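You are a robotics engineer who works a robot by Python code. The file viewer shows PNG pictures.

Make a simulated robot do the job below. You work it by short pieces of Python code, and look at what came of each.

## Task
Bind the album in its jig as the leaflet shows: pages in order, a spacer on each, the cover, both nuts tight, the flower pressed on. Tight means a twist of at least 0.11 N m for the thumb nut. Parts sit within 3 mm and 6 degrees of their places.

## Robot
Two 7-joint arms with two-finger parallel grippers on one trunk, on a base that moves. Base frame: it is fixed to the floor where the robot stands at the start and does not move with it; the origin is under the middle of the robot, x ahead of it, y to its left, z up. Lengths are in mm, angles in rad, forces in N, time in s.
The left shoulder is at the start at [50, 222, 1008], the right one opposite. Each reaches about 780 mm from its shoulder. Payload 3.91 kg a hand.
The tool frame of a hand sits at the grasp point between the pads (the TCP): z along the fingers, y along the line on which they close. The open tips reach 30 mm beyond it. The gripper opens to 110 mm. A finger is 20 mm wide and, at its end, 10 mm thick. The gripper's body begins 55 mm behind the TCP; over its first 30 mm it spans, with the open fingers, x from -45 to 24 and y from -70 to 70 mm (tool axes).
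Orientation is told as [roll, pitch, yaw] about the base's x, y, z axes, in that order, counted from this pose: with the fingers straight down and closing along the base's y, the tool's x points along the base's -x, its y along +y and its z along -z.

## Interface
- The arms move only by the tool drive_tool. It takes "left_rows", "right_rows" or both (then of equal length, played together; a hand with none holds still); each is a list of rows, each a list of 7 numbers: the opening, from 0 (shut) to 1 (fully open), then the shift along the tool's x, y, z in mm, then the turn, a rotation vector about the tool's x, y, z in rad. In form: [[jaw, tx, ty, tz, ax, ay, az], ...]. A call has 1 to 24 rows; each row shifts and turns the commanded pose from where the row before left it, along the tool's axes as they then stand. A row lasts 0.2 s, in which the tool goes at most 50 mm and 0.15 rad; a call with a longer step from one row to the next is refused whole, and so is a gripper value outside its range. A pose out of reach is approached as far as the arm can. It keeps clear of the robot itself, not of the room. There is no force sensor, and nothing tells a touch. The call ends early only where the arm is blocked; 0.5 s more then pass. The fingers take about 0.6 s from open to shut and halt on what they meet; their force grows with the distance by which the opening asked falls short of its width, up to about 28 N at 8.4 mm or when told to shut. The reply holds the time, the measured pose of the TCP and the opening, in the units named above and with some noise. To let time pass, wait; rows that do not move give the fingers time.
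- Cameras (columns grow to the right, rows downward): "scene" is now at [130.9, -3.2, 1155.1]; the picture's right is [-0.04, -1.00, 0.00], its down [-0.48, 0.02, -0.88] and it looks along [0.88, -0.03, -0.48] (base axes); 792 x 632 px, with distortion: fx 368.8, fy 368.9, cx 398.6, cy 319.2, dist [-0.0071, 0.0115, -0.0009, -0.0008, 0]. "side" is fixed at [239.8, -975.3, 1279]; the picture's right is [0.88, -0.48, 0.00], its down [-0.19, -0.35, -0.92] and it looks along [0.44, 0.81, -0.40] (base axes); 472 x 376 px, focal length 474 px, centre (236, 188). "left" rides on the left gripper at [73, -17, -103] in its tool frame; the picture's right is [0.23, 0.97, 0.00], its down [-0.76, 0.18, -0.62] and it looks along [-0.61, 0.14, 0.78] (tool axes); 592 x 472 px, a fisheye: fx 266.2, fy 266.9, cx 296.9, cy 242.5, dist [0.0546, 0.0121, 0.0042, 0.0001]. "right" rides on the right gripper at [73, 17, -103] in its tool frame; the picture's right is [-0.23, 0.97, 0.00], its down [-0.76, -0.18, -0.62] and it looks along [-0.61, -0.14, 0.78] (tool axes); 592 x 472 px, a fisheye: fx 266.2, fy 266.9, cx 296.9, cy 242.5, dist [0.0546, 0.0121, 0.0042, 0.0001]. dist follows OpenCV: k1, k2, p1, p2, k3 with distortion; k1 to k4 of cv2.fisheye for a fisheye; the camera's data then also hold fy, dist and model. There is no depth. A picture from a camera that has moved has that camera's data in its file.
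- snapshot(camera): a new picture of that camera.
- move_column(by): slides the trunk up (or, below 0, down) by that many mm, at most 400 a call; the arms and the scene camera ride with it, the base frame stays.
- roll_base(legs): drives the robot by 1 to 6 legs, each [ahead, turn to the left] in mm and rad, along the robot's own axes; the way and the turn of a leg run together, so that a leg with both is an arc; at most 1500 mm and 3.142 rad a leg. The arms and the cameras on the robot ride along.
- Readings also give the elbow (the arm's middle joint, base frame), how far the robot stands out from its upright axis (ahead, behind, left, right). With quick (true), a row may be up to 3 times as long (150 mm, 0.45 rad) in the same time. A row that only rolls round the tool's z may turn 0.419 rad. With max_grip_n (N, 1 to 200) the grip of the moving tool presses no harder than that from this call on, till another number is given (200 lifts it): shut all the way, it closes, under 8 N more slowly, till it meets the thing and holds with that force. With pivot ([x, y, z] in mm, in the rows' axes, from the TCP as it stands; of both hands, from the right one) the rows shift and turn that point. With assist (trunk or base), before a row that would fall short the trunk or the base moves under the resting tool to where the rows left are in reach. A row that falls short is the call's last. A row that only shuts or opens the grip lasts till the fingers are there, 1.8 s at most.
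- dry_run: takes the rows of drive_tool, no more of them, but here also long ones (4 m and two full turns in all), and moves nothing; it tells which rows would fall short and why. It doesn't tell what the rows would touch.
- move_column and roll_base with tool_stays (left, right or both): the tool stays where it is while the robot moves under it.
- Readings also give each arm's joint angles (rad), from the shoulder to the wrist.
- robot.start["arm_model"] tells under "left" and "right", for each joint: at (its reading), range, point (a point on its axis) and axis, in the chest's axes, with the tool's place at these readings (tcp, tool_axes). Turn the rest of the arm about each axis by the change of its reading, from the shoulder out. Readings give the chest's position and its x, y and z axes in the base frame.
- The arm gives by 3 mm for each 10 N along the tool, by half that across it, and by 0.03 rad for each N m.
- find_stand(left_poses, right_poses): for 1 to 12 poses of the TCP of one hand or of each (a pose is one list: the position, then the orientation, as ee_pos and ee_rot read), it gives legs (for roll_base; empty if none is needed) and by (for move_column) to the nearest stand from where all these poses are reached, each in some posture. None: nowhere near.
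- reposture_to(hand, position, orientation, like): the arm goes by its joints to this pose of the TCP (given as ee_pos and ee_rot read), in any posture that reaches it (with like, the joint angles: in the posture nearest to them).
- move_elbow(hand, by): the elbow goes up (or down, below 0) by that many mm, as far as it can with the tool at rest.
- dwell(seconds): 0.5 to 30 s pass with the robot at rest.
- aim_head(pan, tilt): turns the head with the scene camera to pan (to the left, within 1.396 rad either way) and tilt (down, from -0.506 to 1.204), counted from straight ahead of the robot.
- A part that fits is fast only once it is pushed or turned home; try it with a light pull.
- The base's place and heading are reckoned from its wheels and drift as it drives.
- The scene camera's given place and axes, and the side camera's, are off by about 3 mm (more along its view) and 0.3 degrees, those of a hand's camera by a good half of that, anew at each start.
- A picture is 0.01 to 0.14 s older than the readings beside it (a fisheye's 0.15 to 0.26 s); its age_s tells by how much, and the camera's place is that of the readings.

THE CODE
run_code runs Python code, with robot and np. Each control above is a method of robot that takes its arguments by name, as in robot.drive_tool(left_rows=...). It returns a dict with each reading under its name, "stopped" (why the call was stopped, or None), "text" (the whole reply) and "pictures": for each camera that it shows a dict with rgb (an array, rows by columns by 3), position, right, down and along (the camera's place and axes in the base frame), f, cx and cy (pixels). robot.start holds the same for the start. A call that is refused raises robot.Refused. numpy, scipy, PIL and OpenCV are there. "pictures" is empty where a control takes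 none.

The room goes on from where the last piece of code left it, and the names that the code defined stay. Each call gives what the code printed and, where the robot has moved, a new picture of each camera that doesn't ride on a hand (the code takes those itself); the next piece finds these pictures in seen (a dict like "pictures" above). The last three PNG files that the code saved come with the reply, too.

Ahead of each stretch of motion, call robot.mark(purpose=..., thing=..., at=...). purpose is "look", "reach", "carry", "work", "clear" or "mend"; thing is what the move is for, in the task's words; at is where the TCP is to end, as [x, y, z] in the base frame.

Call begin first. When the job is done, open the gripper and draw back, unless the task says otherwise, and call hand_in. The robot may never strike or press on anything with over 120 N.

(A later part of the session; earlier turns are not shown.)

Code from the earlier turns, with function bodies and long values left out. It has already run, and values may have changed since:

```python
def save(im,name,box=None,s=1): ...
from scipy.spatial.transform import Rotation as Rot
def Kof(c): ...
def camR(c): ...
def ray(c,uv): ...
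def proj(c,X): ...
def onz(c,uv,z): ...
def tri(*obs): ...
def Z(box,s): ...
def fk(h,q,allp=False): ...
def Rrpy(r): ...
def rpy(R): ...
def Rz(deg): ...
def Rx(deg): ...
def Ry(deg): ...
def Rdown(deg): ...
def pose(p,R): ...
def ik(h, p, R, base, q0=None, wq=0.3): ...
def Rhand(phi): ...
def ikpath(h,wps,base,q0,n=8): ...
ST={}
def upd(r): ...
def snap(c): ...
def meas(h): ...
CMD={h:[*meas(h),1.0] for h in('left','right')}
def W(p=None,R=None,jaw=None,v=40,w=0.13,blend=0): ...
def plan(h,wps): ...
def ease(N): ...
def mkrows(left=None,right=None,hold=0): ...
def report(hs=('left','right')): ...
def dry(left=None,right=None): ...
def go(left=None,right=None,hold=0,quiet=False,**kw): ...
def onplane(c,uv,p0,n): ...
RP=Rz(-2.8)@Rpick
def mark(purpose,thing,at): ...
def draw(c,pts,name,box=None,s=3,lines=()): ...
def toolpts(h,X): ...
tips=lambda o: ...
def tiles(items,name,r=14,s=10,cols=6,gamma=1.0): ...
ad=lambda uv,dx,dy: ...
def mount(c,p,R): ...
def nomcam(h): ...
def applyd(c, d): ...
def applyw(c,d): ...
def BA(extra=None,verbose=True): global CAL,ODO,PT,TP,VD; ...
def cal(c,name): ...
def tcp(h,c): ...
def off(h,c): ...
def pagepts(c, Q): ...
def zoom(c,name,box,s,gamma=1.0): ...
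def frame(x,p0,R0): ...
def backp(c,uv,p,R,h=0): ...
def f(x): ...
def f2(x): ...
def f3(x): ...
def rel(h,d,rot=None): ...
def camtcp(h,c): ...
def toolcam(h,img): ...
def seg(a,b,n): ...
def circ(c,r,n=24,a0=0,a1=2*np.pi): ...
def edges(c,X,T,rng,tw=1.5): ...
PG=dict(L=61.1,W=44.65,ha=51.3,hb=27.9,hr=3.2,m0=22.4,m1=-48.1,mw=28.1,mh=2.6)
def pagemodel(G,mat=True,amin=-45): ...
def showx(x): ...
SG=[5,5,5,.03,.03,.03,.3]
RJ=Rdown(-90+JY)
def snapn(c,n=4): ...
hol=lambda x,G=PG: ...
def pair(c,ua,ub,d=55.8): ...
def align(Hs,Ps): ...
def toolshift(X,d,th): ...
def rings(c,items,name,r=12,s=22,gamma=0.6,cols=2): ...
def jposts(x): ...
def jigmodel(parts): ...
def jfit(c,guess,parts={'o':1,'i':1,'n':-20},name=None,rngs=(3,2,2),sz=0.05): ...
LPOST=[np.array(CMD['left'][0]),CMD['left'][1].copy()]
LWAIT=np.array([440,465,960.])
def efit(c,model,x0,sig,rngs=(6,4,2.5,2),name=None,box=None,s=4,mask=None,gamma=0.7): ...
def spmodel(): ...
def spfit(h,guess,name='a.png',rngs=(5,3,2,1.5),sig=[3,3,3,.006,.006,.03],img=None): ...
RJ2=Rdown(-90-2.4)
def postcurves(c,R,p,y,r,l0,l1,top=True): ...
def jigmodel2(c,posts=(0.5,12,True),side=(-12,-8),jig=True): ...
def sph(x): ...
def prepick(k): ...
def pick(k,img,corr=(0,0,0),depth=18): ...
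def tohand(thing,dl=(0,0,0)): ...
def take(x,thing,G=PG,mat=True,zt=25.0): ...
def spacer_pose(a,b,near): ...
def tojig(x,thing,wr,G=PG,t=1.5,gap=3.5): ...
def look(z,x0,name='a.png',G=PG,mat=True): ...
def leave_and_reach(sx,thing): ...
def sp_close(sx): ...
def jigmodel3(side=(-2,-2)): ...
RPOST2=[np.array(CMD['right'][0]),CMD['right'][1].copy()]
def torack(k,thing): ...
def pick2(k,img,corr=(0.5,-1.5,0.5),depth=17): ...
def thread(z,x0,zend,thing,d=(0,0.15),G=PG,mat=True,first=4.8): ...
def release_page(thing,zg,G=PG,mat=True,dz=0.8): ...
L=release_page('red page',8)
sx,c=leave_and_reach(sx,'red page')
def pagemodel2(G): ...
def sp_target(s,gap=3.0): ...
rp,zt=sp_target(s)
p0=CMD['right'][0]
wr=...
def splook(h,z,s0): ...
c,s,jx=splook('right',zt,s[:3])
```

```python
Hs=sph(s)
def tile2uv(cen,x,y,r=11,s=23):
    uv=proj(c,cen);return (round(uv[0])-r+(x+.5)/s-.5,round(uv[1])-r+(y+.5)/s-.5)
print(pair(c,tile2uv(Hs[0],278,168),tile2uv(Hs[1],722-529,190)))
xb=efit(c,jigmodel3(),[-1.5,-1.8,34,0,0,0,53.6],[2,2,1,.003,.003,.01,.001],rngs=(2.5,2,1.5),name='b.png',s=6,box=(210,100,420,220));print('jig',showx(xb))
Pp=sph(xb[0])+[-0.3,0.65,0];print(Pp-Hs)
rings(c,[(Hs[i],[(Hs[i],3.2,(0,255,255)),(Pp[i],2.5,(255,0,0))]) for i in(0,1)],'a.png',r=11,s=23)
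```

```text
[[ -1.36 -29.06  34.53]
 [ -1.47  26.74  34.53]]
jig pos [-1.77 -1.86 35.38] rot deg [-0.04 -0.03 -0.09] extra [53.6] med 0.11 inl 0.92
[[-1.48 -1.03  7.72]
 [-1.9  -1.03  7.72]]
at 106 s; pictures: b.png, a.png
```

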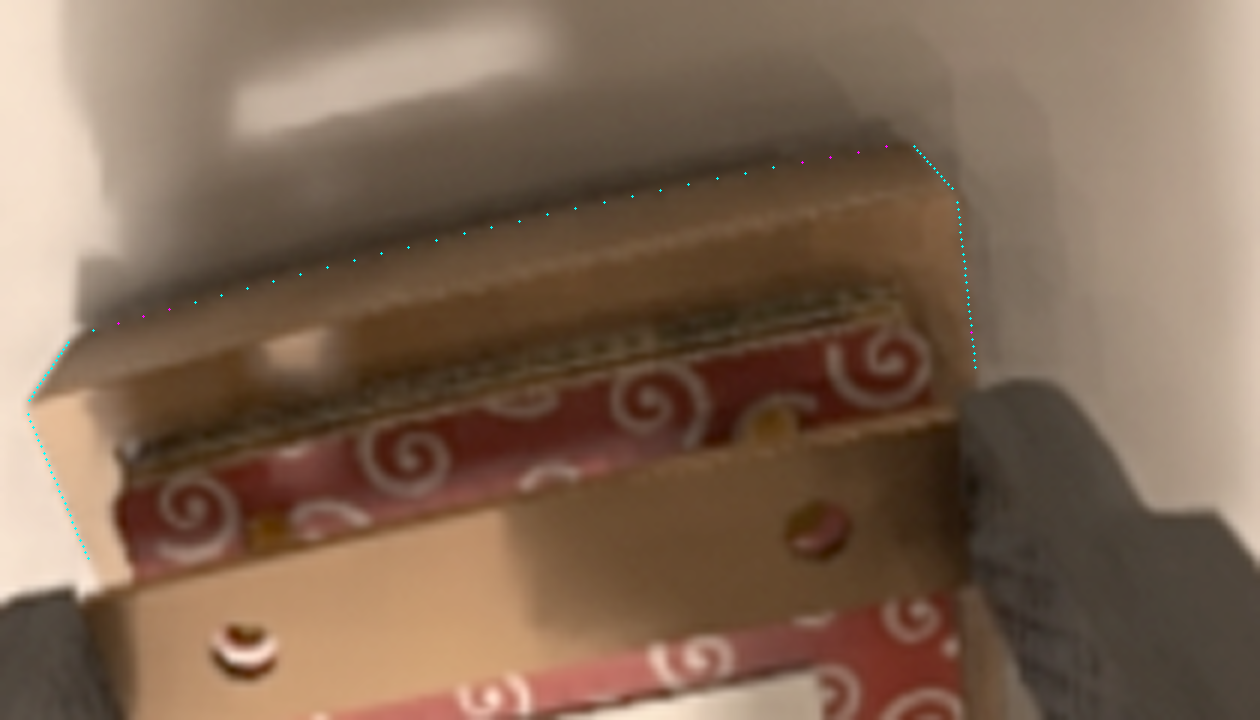

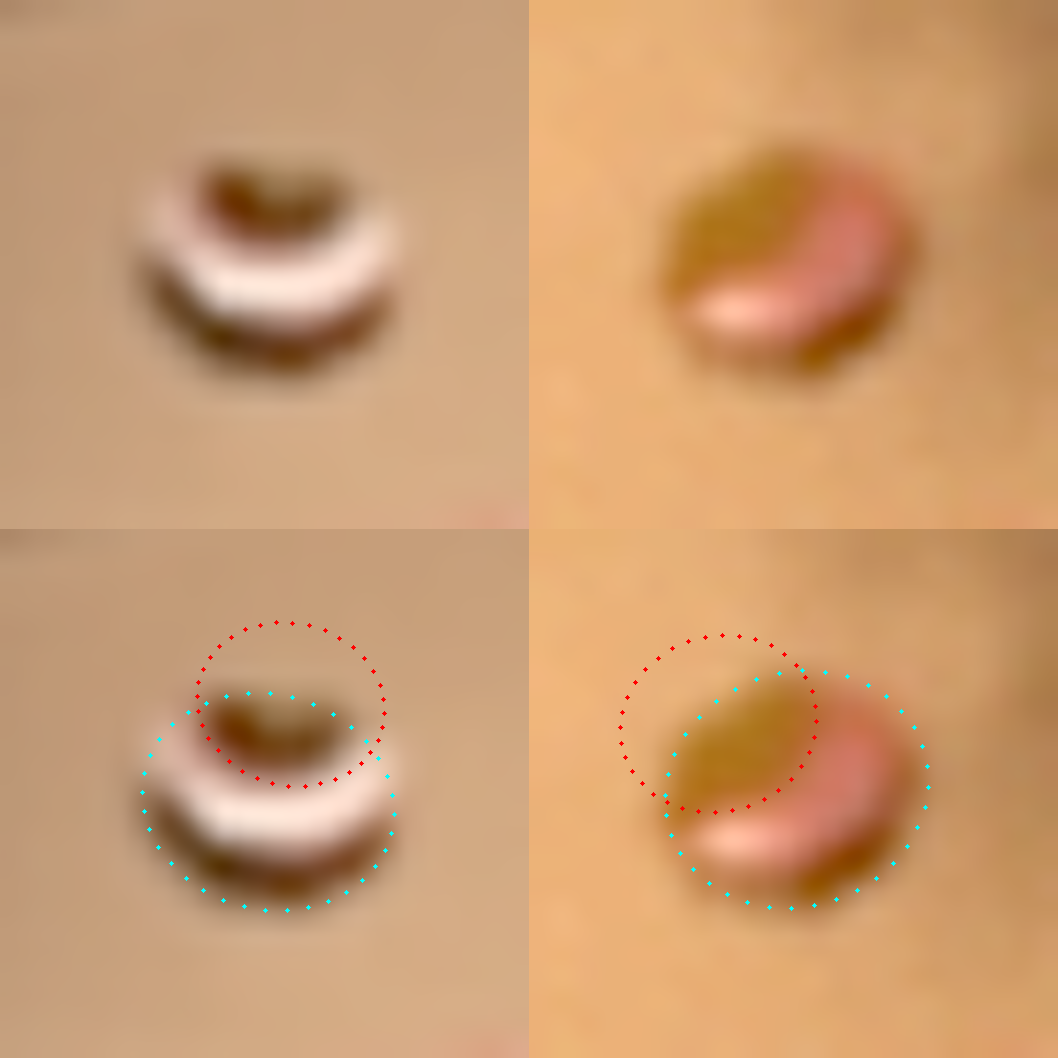

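```python
p,R=rel('right',[-1.3,-1.0,3.4]);go(right=[W(p,R,v=9)],hold=2)
def splook(h,z,s0,g=(0.3,-0.65)):
    img=snapn(h);sx,c=spfit(h,s0,img=img,sig=[1,.5,.15,.003,.003,.01],rngs=(3,2,1.5),name=None)
    Hs=sph(sx)
    xb=efit(c,jigmodel3(),[*(Hs.mean(0)[:2]+g),z,0,0,0,53.6],[2,2,1,.003,.003,.01,.001],rngs=(2.5,2,1.5),name='b.png',s=6,box=(210,100,420,220));print('jig',showx(xb))
    Pp=sph(xb[0])+[-0.15,0.65,0];print(Pp-Hs)
    rings(c,[(Hs[i],[(Hs[i],3.2,(0,255,255)),(Pp[i],2.5,(255,0,0))]) for i in(0,1)],'a.png',r=11,s=23)
    return c,sx,xb[0]
c,s,jx=splook('right',31.7,s[:3])
```

```text
right pos [571.5 339.  864.1] meas-cmd [-0.92  0.42  1.43] rot mrad [-2.  6. -0.] open 84.0 q [1.66, -0.093, -1.539, 1.04, -1.501, 1.637, 0.042] elb [553.8, 53.7, 1034.9]
t 107.1 chest [168.1, 65.6, 1006.4]
spacer pos [-0.39 -0.21 27.73] rot deg [-0.03  0.02 -0.63] extra [41.9   9.    3.24  1.99] med 0.31 inl 0.81
jig pos [ 0.27 -1.09 31.66] rot deg [-0.01 -0.01 -0.18] extra [53.6] med 0.06 inl 0.96
[[ 0.73 -0.23  3.92]
 [ 0.29 -0.23  3.94]]
at 107 s; pictures: scene, side, b.png, a.png
```

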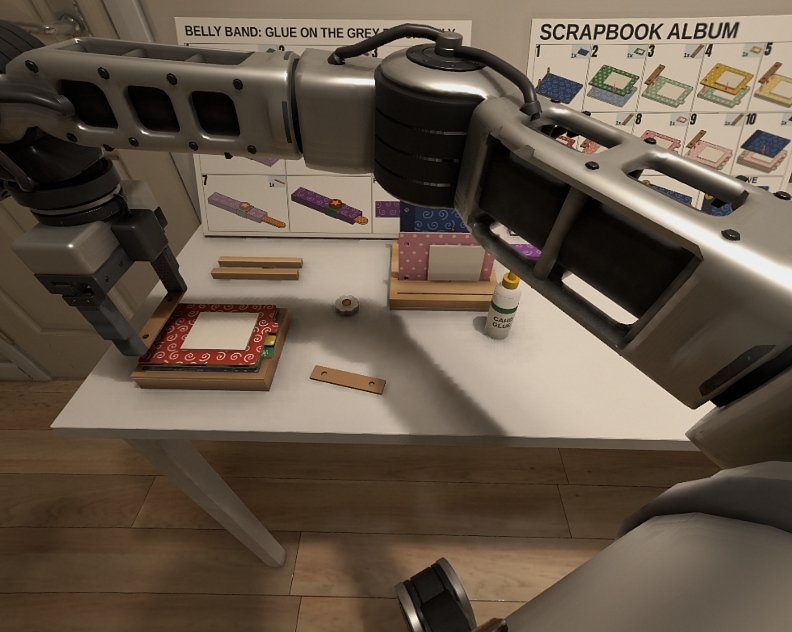

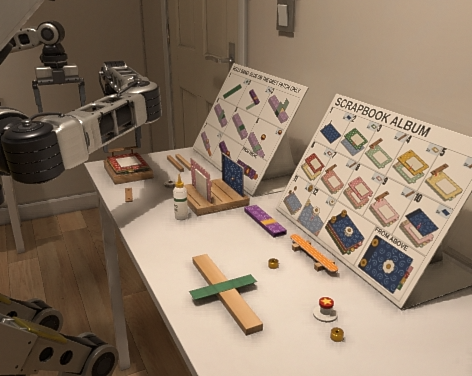

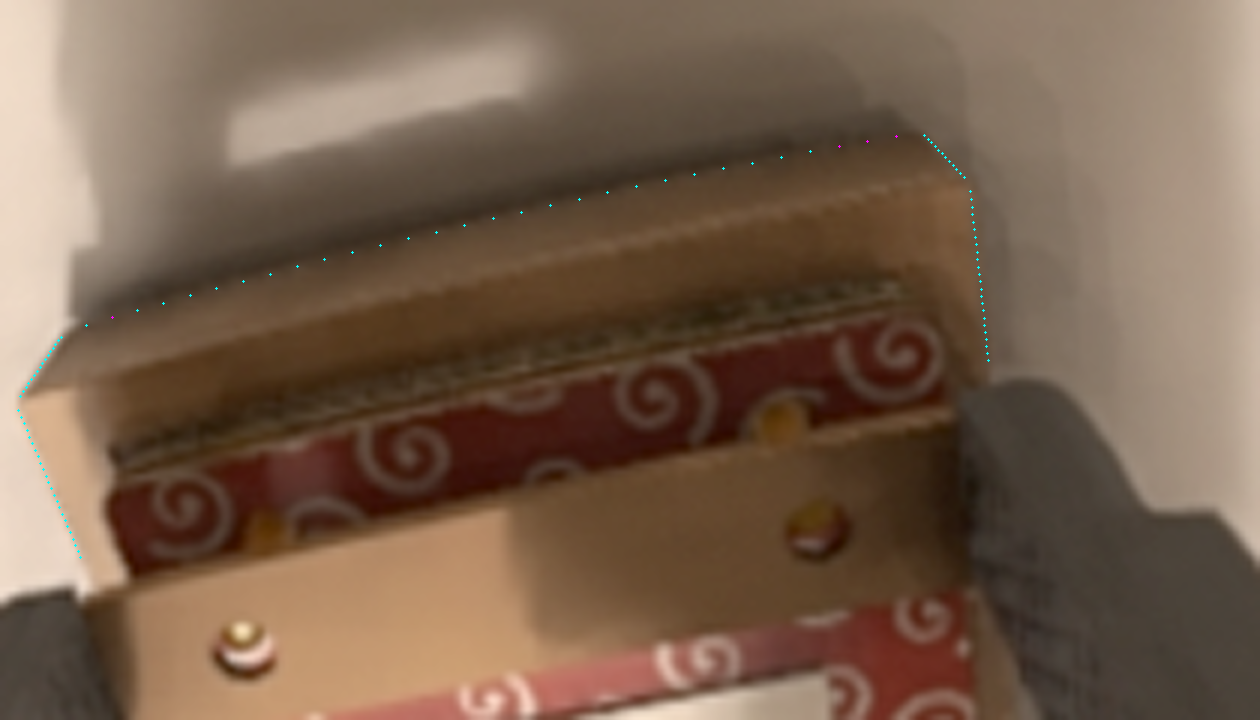

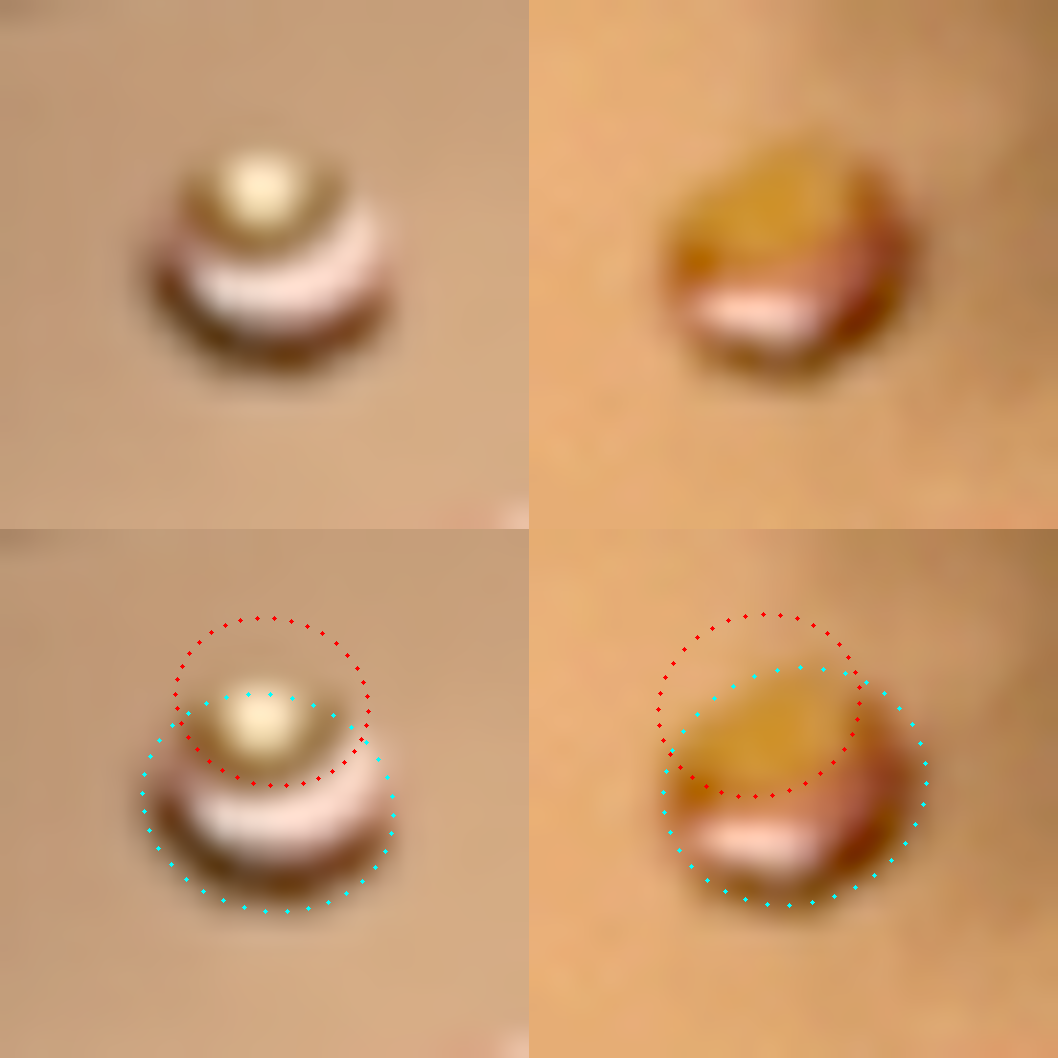

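```python
p,R=rel('right',[0.35,-0.2,0.6]);p2,_=rel('right',[0.35,-0.2,4.8]);go(right=[W(p,R,v=1),W(p2,v=1.7)],hold=2)
c,s,jx=splook('right',26.8,s[:3])
```

```text
right pos [570.6 338.8 858.2] meas-cmd [-1.64 -0.14  0.33] rot mrad [-2.  6.  3.] open 84.0 q [1.649, -0.093, -1.546, 1.047, -1.508, 1.627, 0.047] elb [554.1, 50.5, 1032.9]
t 108.5 chest [168.1, 65.6, 1006.4]
spacer pos [-0.4  -0.19 27.76] rot deg [-0.06 -0.03 -0.68] extra [41.9   9.    3.18  2.07] med 0.44 inl 0.69
jig pos [ 0.09  0.42 24.89] rot deg [ 0.01  0.03 -0.1 ] extra [53.6] med 0.11 inl 0.91
[[ 0.62  1.26 -2.9 ]
 [ 0.06  1.26 -2.84]]
at 109 s; pictures: scene, side, b.png, a.png
```

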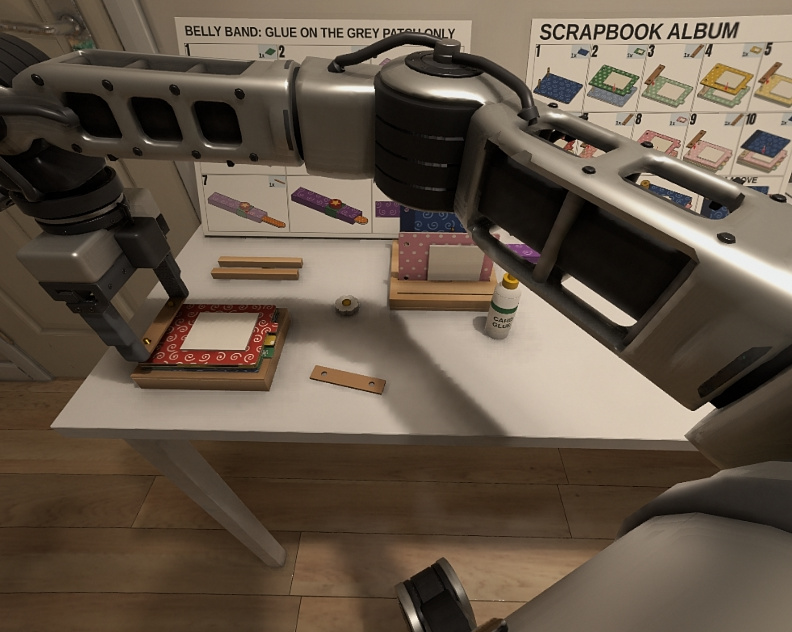

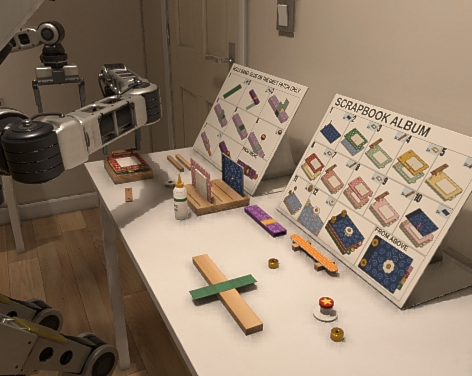

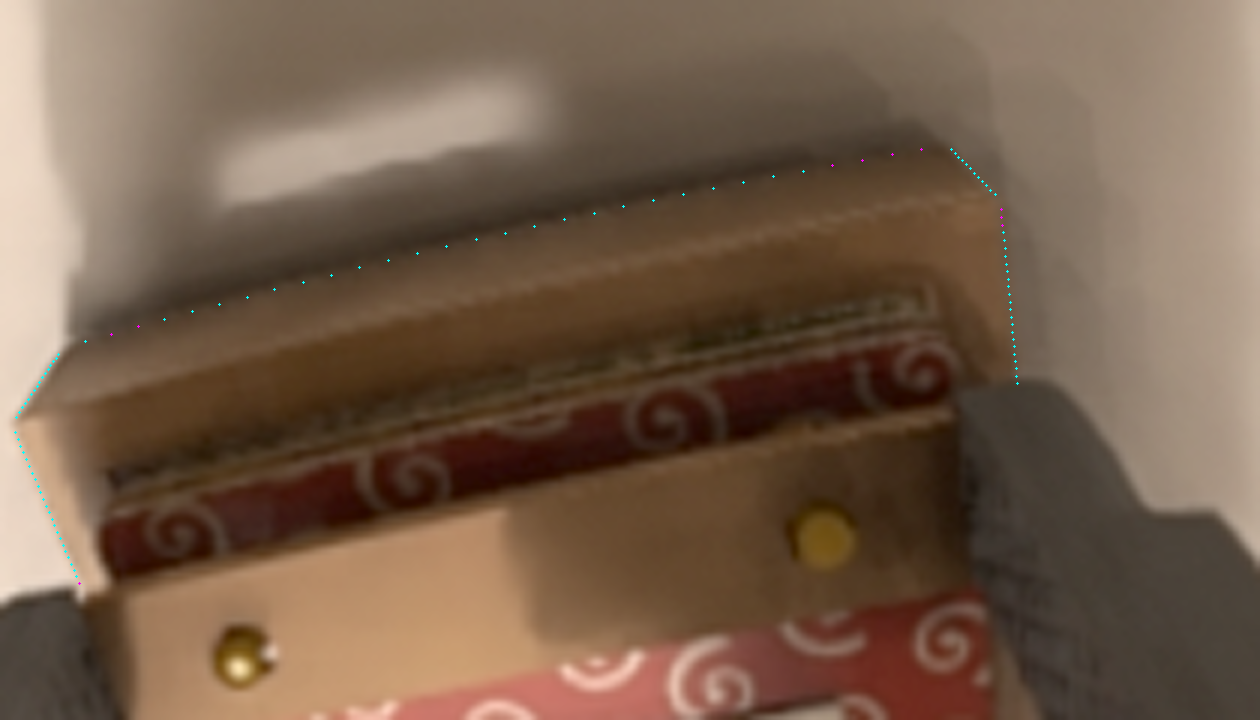

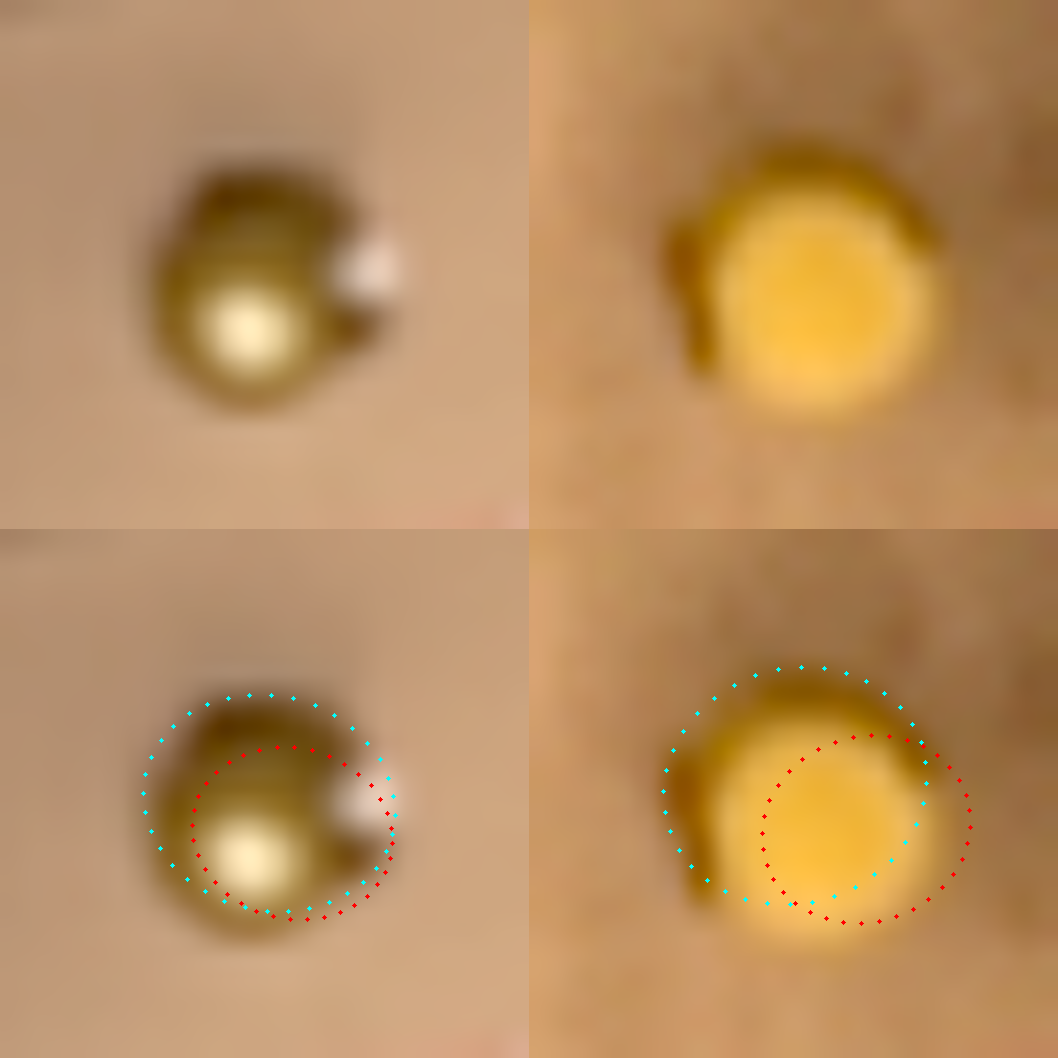

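```python
p,R=rel('right',[0,0.2,12.6]);mark('carry','spacer',p);go(right=[W(p,R,v=5)],hold=1)
mark('clear','spacer',CMD['right'][0]+[0,0,60])
go(right=[W(jaw=96/110)],hold=2,quiet=True,max_grip_n=200)
img=snapn('right');c=toolcam('right',img)
xb=efit(c,jigmodel2(c,posts=(0.5,9,True),jig=False),[0,-0.4,13,0,0,0,2.55,30.5],[2,2,1,.003,.003,.01,.1,.001],rngs=(3,2,1.5),name='b.png',s=5,box=(190,110,430,270));print('posts',showx(xb))
s_,c=spfit('right',[0,-0.3,28.5],img=img,sig=[1,1,1,.003,.003,.01],rngs=(2,1.5),name=None)
```

```text
right pos [570.1 337.6 855.2] meas-cmd [-2.34 -1.33  9.93] rot mrad [5. 2. 4.] open 84.1 q [1.642, -0.089, -1.55, 1.052, -1.513, 1.614, 0.047] elb [553.8, 47.6, 1026.4]
t 109.6 chest [167.5, 63.0, 1007.2]
posts pos [-0.17 -0.49 12.87] rot deg [-0.07  0.    1.08] extra [ 2.42 30.5 ] med 0.21 inl 0.97
spacer pos [-0.25 -0.78 27.65] rot deg [ 0.02  0.03 -0.39] extra [41.9   9.    3.33  1.91] med 0.50 inl 0.73
at 111 s; pictures: scene, side, b.png
```

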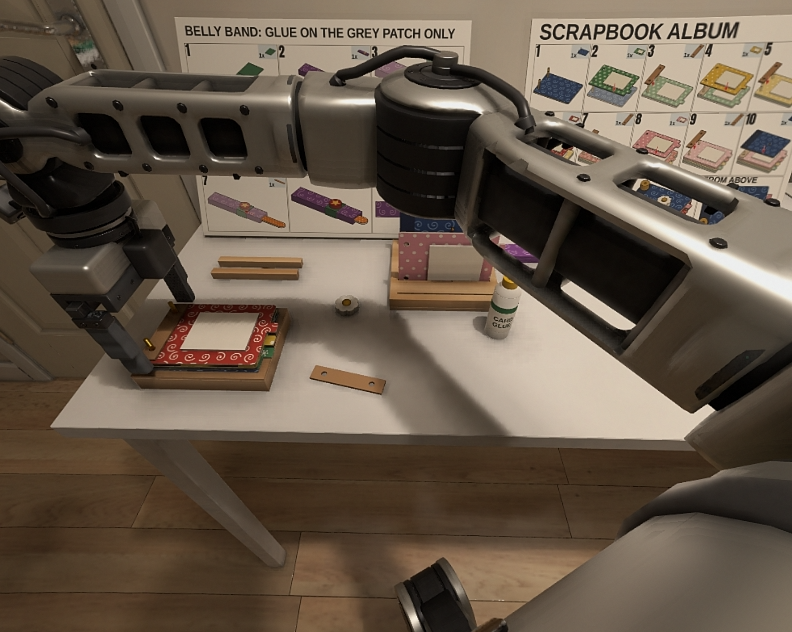

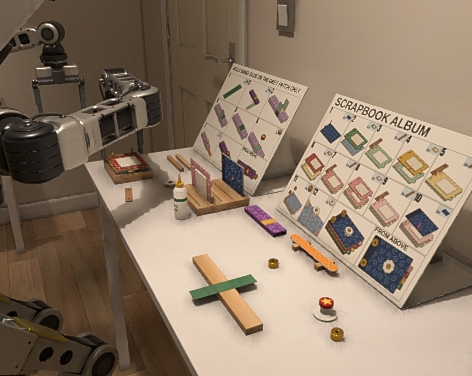

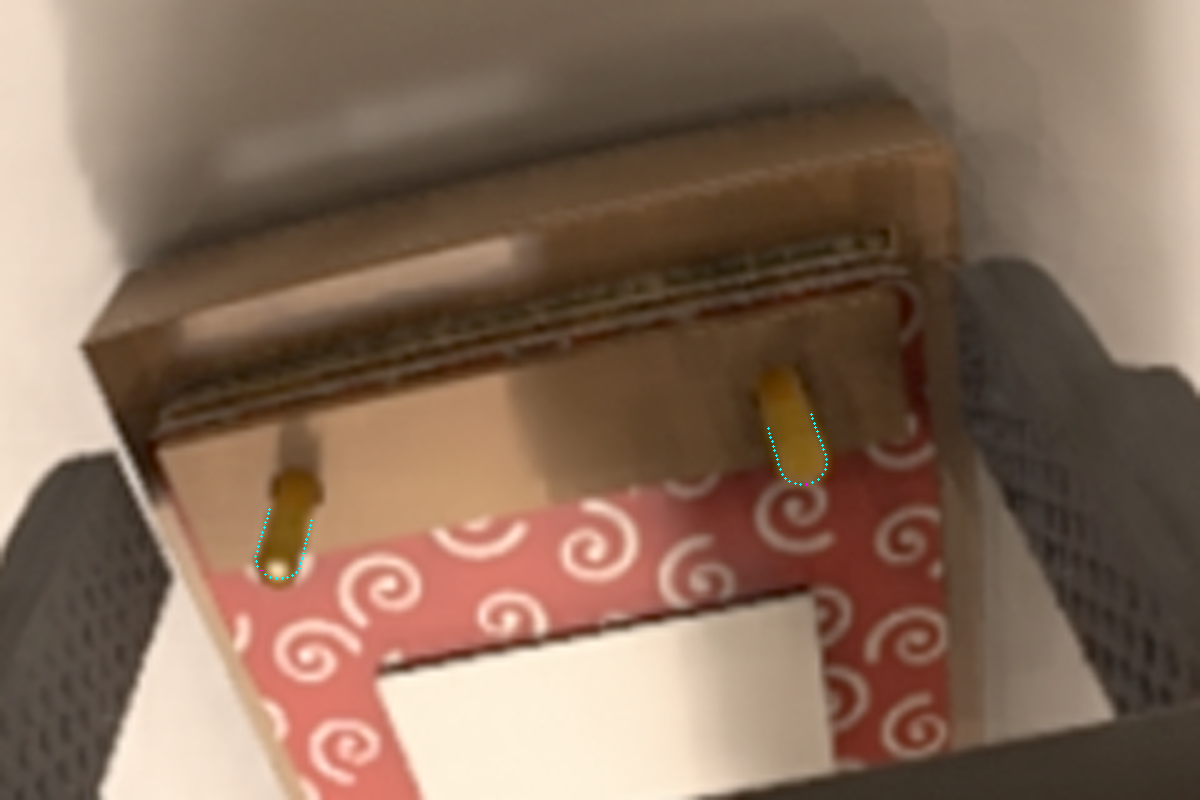

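```python
go(right=torack('pink','pink page'),hold=2)
R40=snapn('right');print(off('right',R40))
draw(cal(R40,'right'),[PT[k+s] for k in('pink','cov') for s in(' TL',' TR')],'a.png',(190,20,430,240),5)
save(snapn('scene')['rgb'],'c.png',(125,285,305,400),7)
```

```text
right pos [668.6 -90.3 917.1] meas-cmd [ 0.13 -2.7   1.63] rot mrad [5. 0. 6.] open 15.5 q [1.293, 1.658, -1.169, 1.89, -0.888, 1.173, -0.948] elb [430.3, -390.8, 1016.8]
t 114.1 chest [168.8, 65.8, 1008.3]
[ 0.83 -3.22  1.83]
at 114 s; pictures: scene, side, a.png, c.png
```

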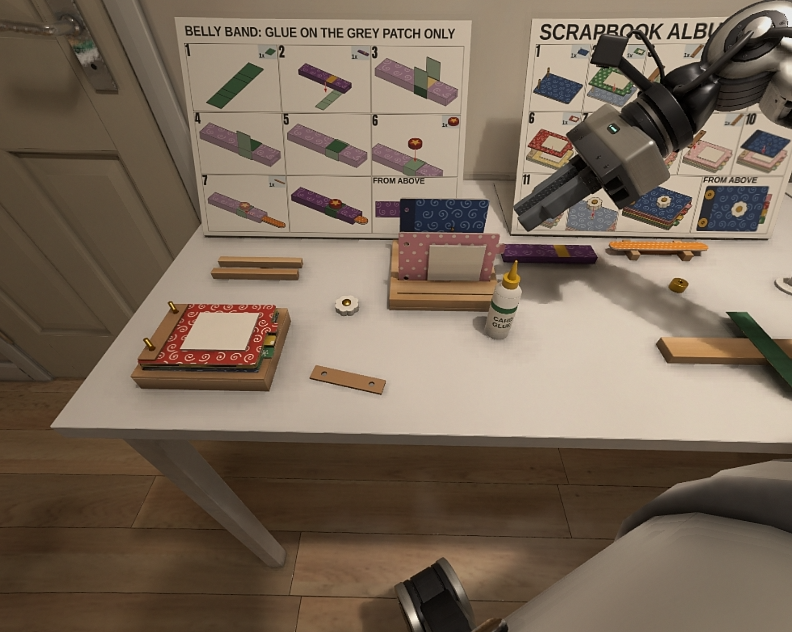

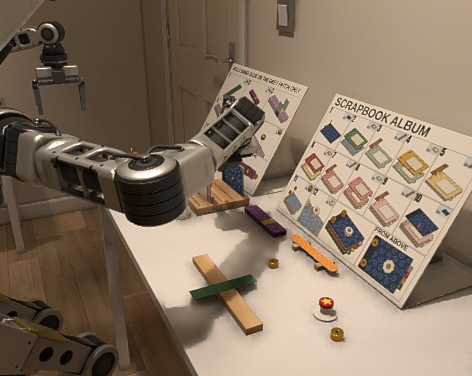

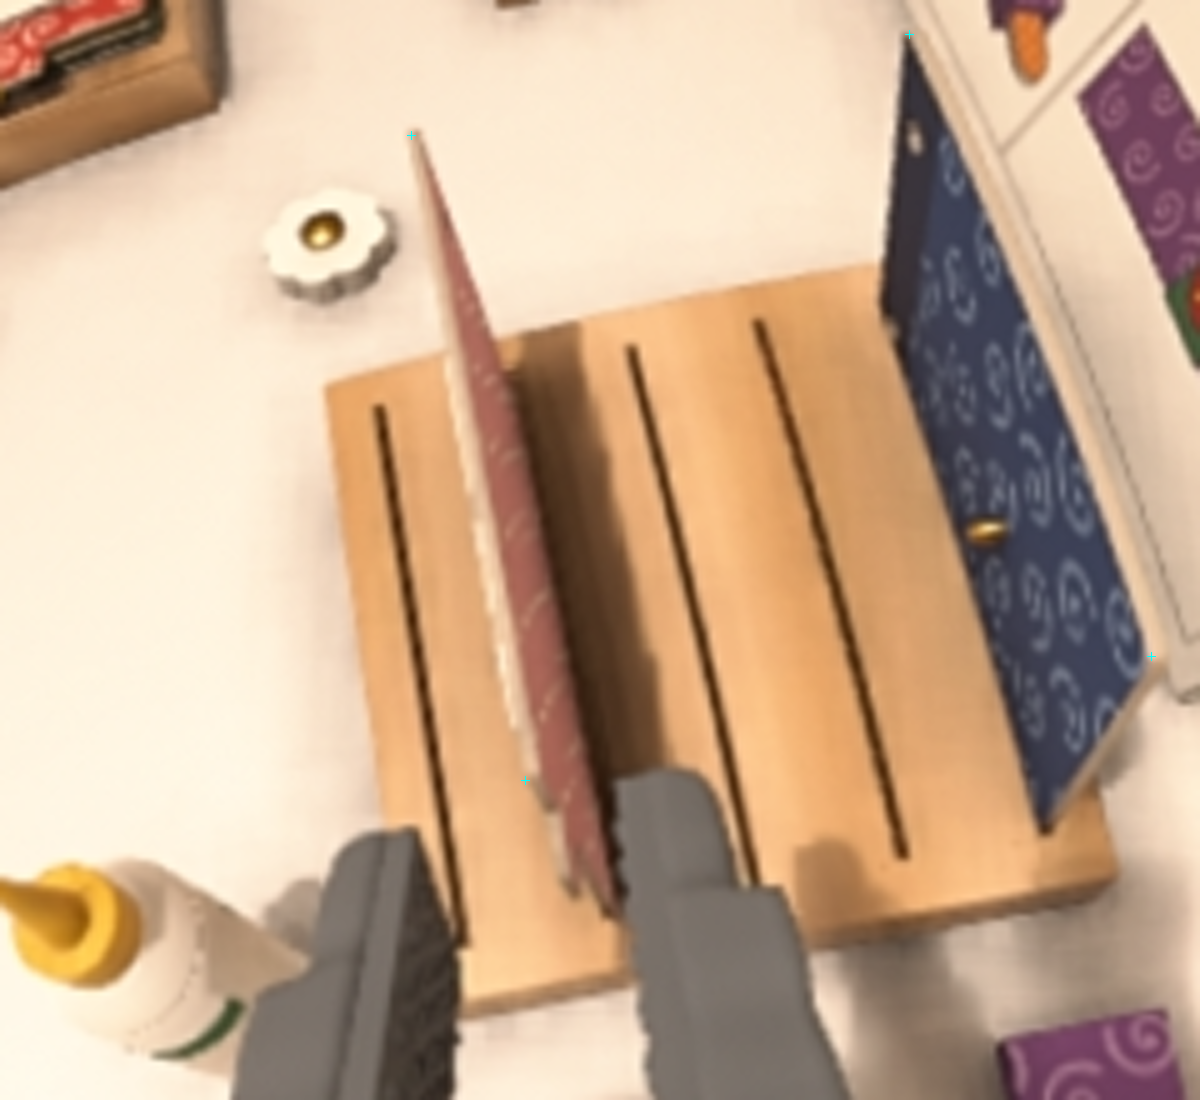

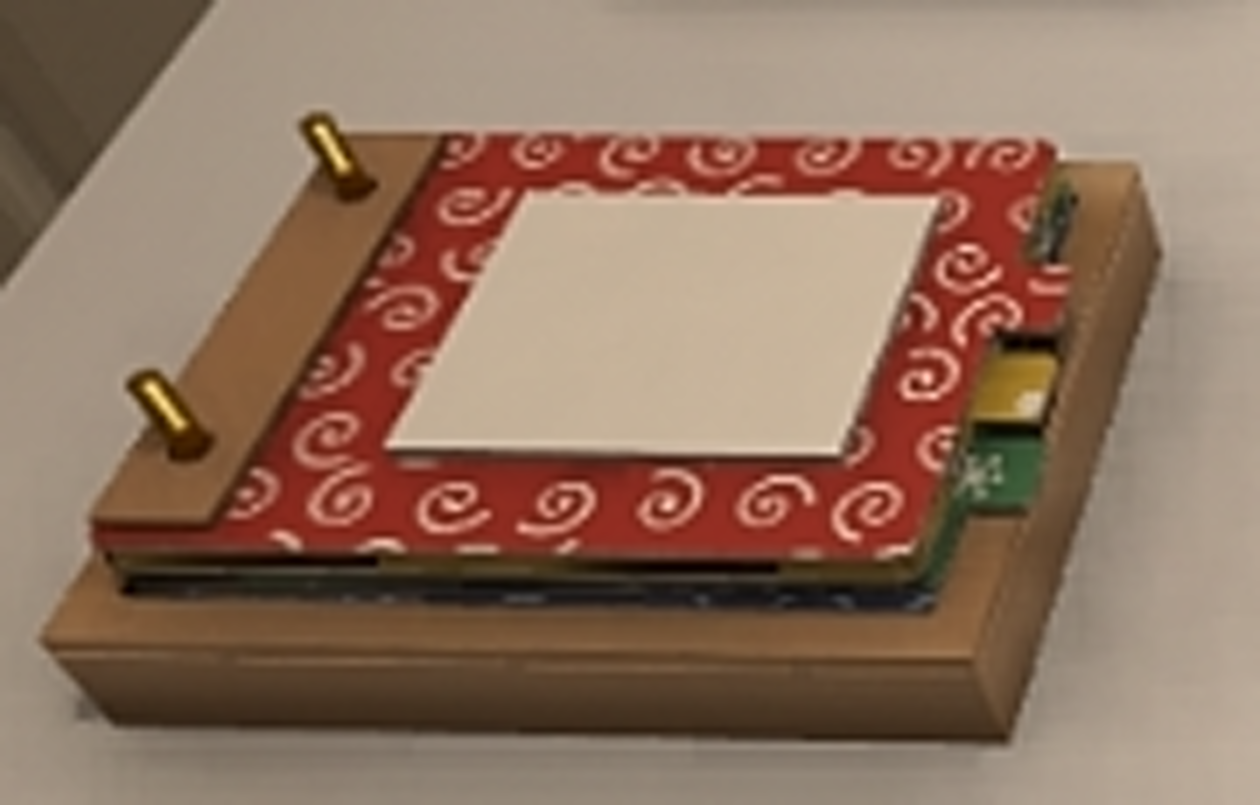

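```python
pick2('pink',R40,corr=(0.7,-1.5,0.3))
assert 0.8<ST['right_opening']<2.5
tohand('pink page')
L41=snapn('left');x41=efit(toolcam('left',L41),pagemodel(PG),[3,0,42.5,0,0,0,3.05],SG,rngs=(9,6,4,2.5,2),name='a.png');print(showx(x41))
```

```text
right pos [670.2 -57.5 885.1] meas-cmd [ 1.55 -1.22  3.27] rot mrad [ 5. -8.  3.] open 1.1 q [1.241, 1.599, -1.206, 1.943, -0.962, 1.04, -0.906] elb [442.2, -381.8, 1008.6]
t 115.7 chest [169.0, 65.8, 1008.3]
tcp - corner [ 0.26 -8.16 10.73]
left pos [535.7 166.5 991.7] meas-cmd [-1.19  1.2   0.91] rot mrad [-3. -2. -0.] open 107.3 q [2.128, 0.211, -1.576, 1.895, 1.618, -1.346, -0.265] elb [329.3, 432.7, 1163.6]
right pos [603.3  98.5 980.7] meas-cmd [-1.44 -1.89  0.37] rot mrad [ 6.  7. -0.] open 1.0 q [1.407, 1.04, -1.225, 1.669, -0.489, 1.346, -0.07] elb [561.3, -271.0, 985.8]
t 119.0 chest [168.7, 65.8, 1008.5]
pos [ 2.67 -2.45 43.05] rot deg [ 0.3   1.22 -0.1 ] extra [3.39] med 0.24 inl 0.92
at 119 s; pictures: scene, side, a.png
```

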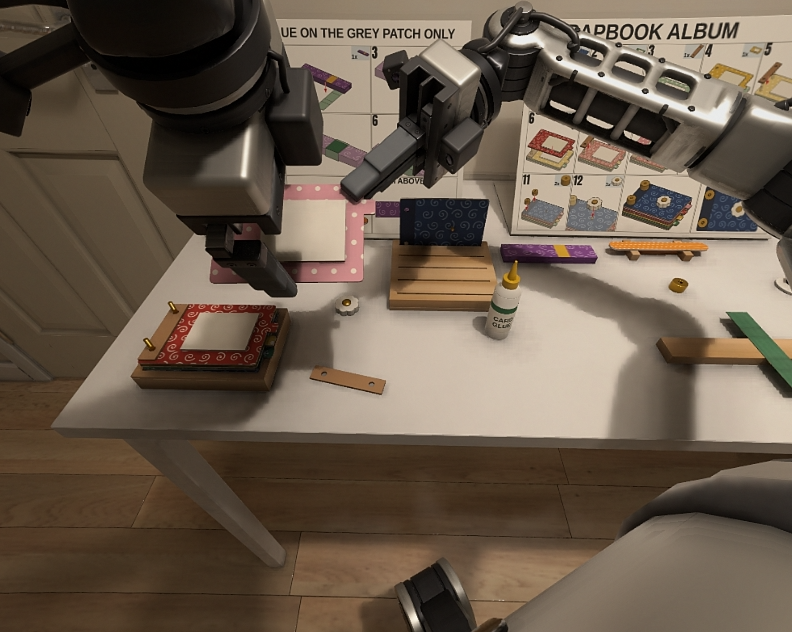

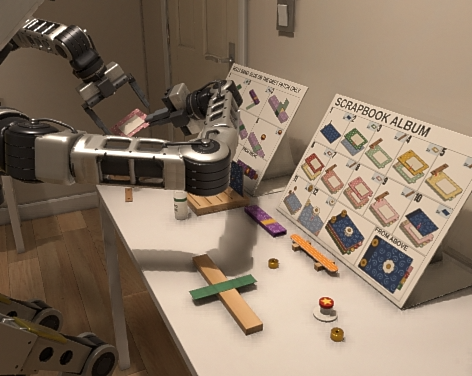

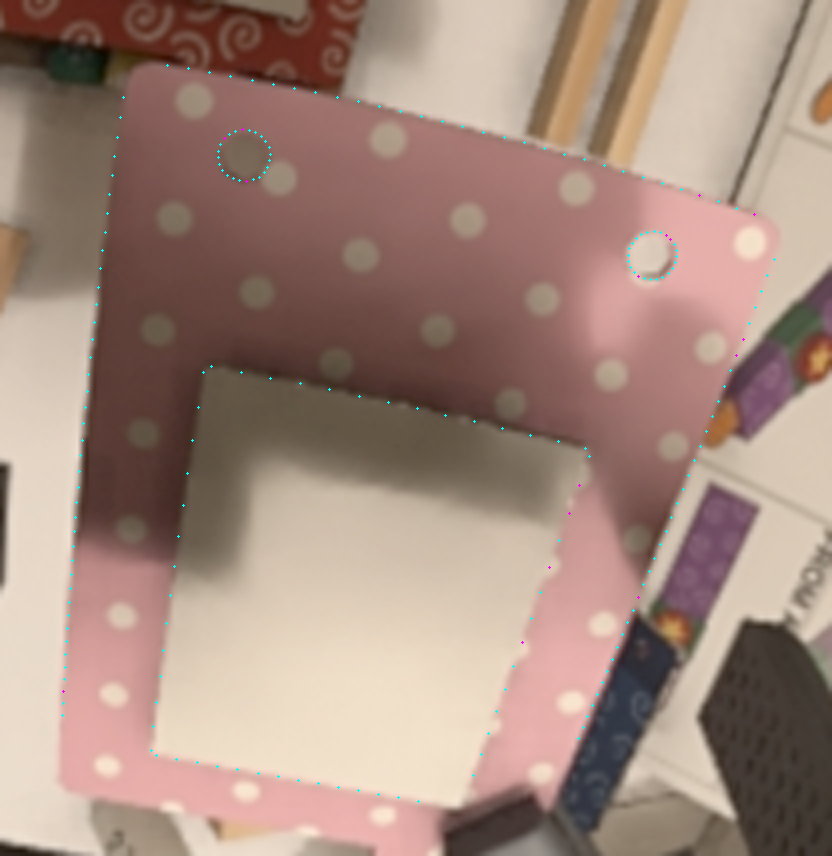

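```python
def take(x,thing,G=PG,mat=True,zt=25.0,pitch=True):
    p,R=rel('left',[x[0]-3,x[1],x[2]-zt],[0,(x[4]-0.006) if pitch else 0,x[5]])
    mark('reach',thing,p)
    go(left=[W(p,R,jaw=100/110,v=10)],quiet=True)
    go(left=[W(jaw=80/110)],hold=3,max_grip_n=12)
    L=snapn('left');xx=efit(toolcam('left',L),pagemodel(G,mat),[3,0,zt-1,0,0,0,3.05],SG,name='a.png');print(showx(xx))
    save(snap('right')['rgb'],'b.png',(200,60,320,200),5)
    return xx[0]
xP=take(x41[0],'pink page',zt=26.2)
```

```text
left pos [544.  165.1 976.2] meas-cmd [0.8  0.13 1.23] rot mrad [-4. -1. -1.] open 89.5 q [2.105, 0.194, -1.606, 1.895, 1.576, -1.33, -0.243] elb [337.0, 427.7, 1157.1]
t 121.5 chest [168.8, 65.8, 1008.5]
pos [ 2.59 -0.01 26.45] rot deg [0.34 0.52 0.01] extra [3.3] med 0.30 inl 0.90
at 122 s; pictures: scene, side, a.png, b.png
```

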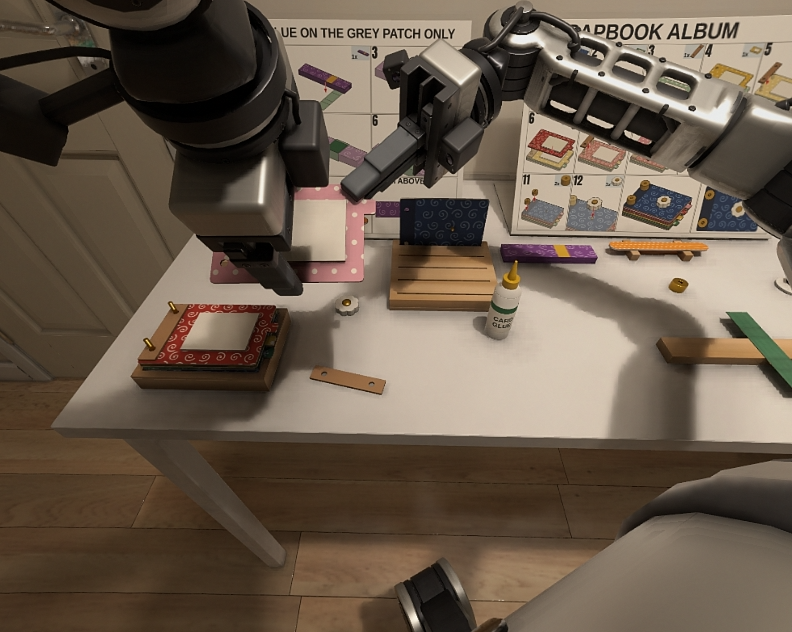

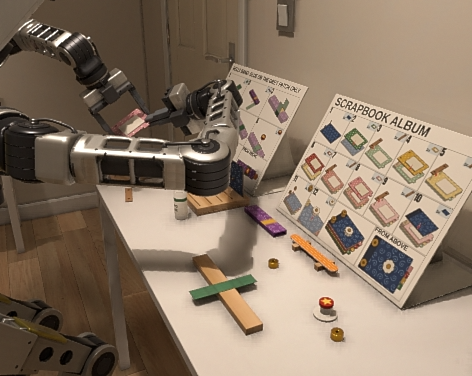

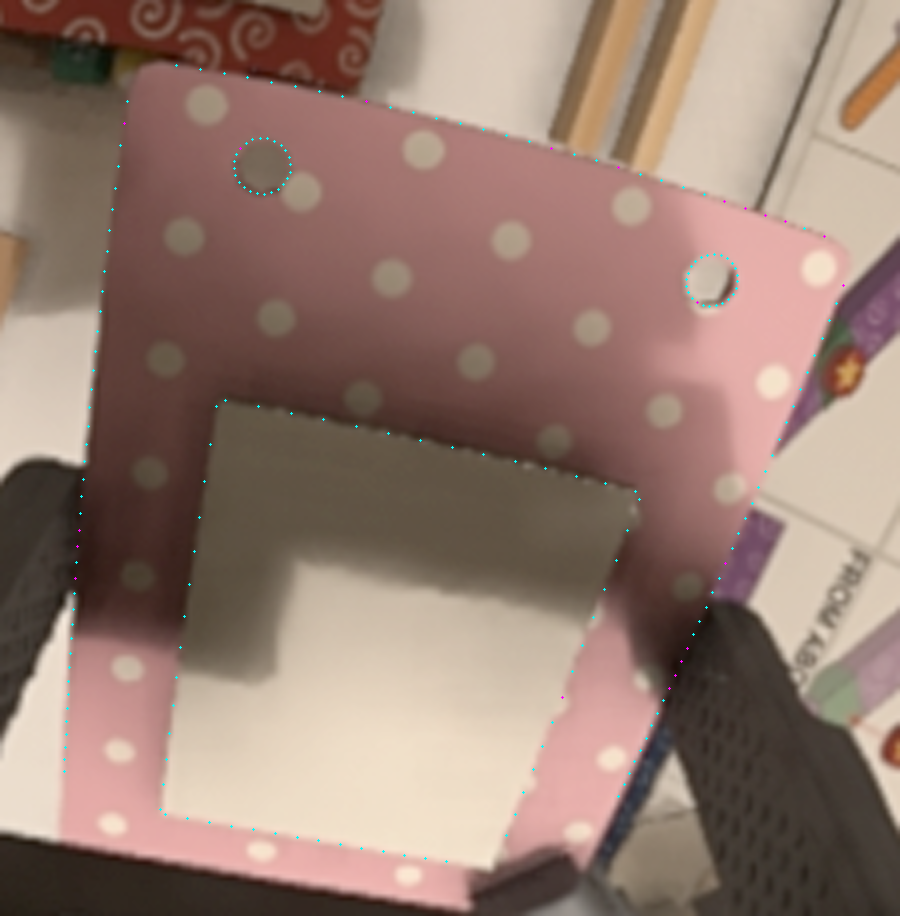

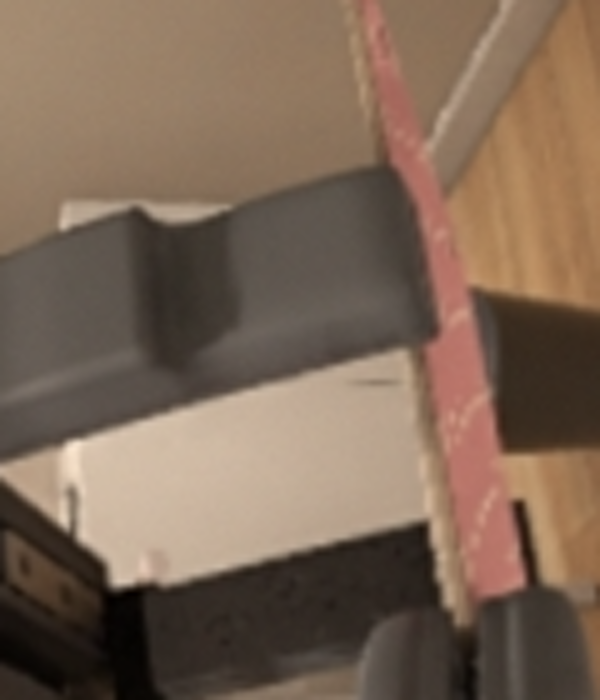

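```python
LPOST[0]=LPOST[0]+RJ@np.array([0.35,0,0])
pre=PT['cov TR']-57*RP[:,2]+[0.5,2.0,0.8]
wr=[W(rel('right',[0,0,-40])[0],v=30,blend=15),W(pre+[-5,-8,35],RP,16/110,v=40,blend=20),W(pre,v=25)]
zt=tojig(xP,'pink page',wr);print(zt)
c,xx,jj,e=look(zt,xP)
R42=snapn('right');draw(cal(R42,'right'),[PT[k+s] for k in('cov',) for s in(' TL',' TR')],'c.png',(190,20,430,240),4)
```

```text
left pos [568.9 283.8 865.5] meas-cmd [0.77 0.29 1.44] rot mrad [-1. -3. -3.] open 89.5 q [1.826, 0.295, -1.754, 1.527, 1.819, -1.473, -0.857] elb [346.3, 470.1, 1077.4]
right pos [754.2 -89.7 914.8] meas-cmd [-0.61  0.2  -0.83] rot mrad [1. 3. 7.] open 16.6 q [1.306, 1.391, -1.119, 1.497, -0.97, 1.326, -1.021] elb [492.7, -347.9, 998.2]
t 125.5 chest [168.8, 65.8, 1008.6]
30.988152316769387
page pos [ 2.67 -0.07 26.43] rot deg [0.47 0.45 0.04] extra [3.16] med 0.22 inl 0.92
jig pos [55.21 -0.41 30.99] rot deg [ 0.44  0.01 -0.46] extra [18.6  10.71 53.43 45.52 30.51] med 0.08 inl 1.00
[[ 1.   -0.37  4.98]
 [ 1.49 -0.37  4.95]]
at 125 s; pictures: scene, side, b.png, a.png, c.png
```

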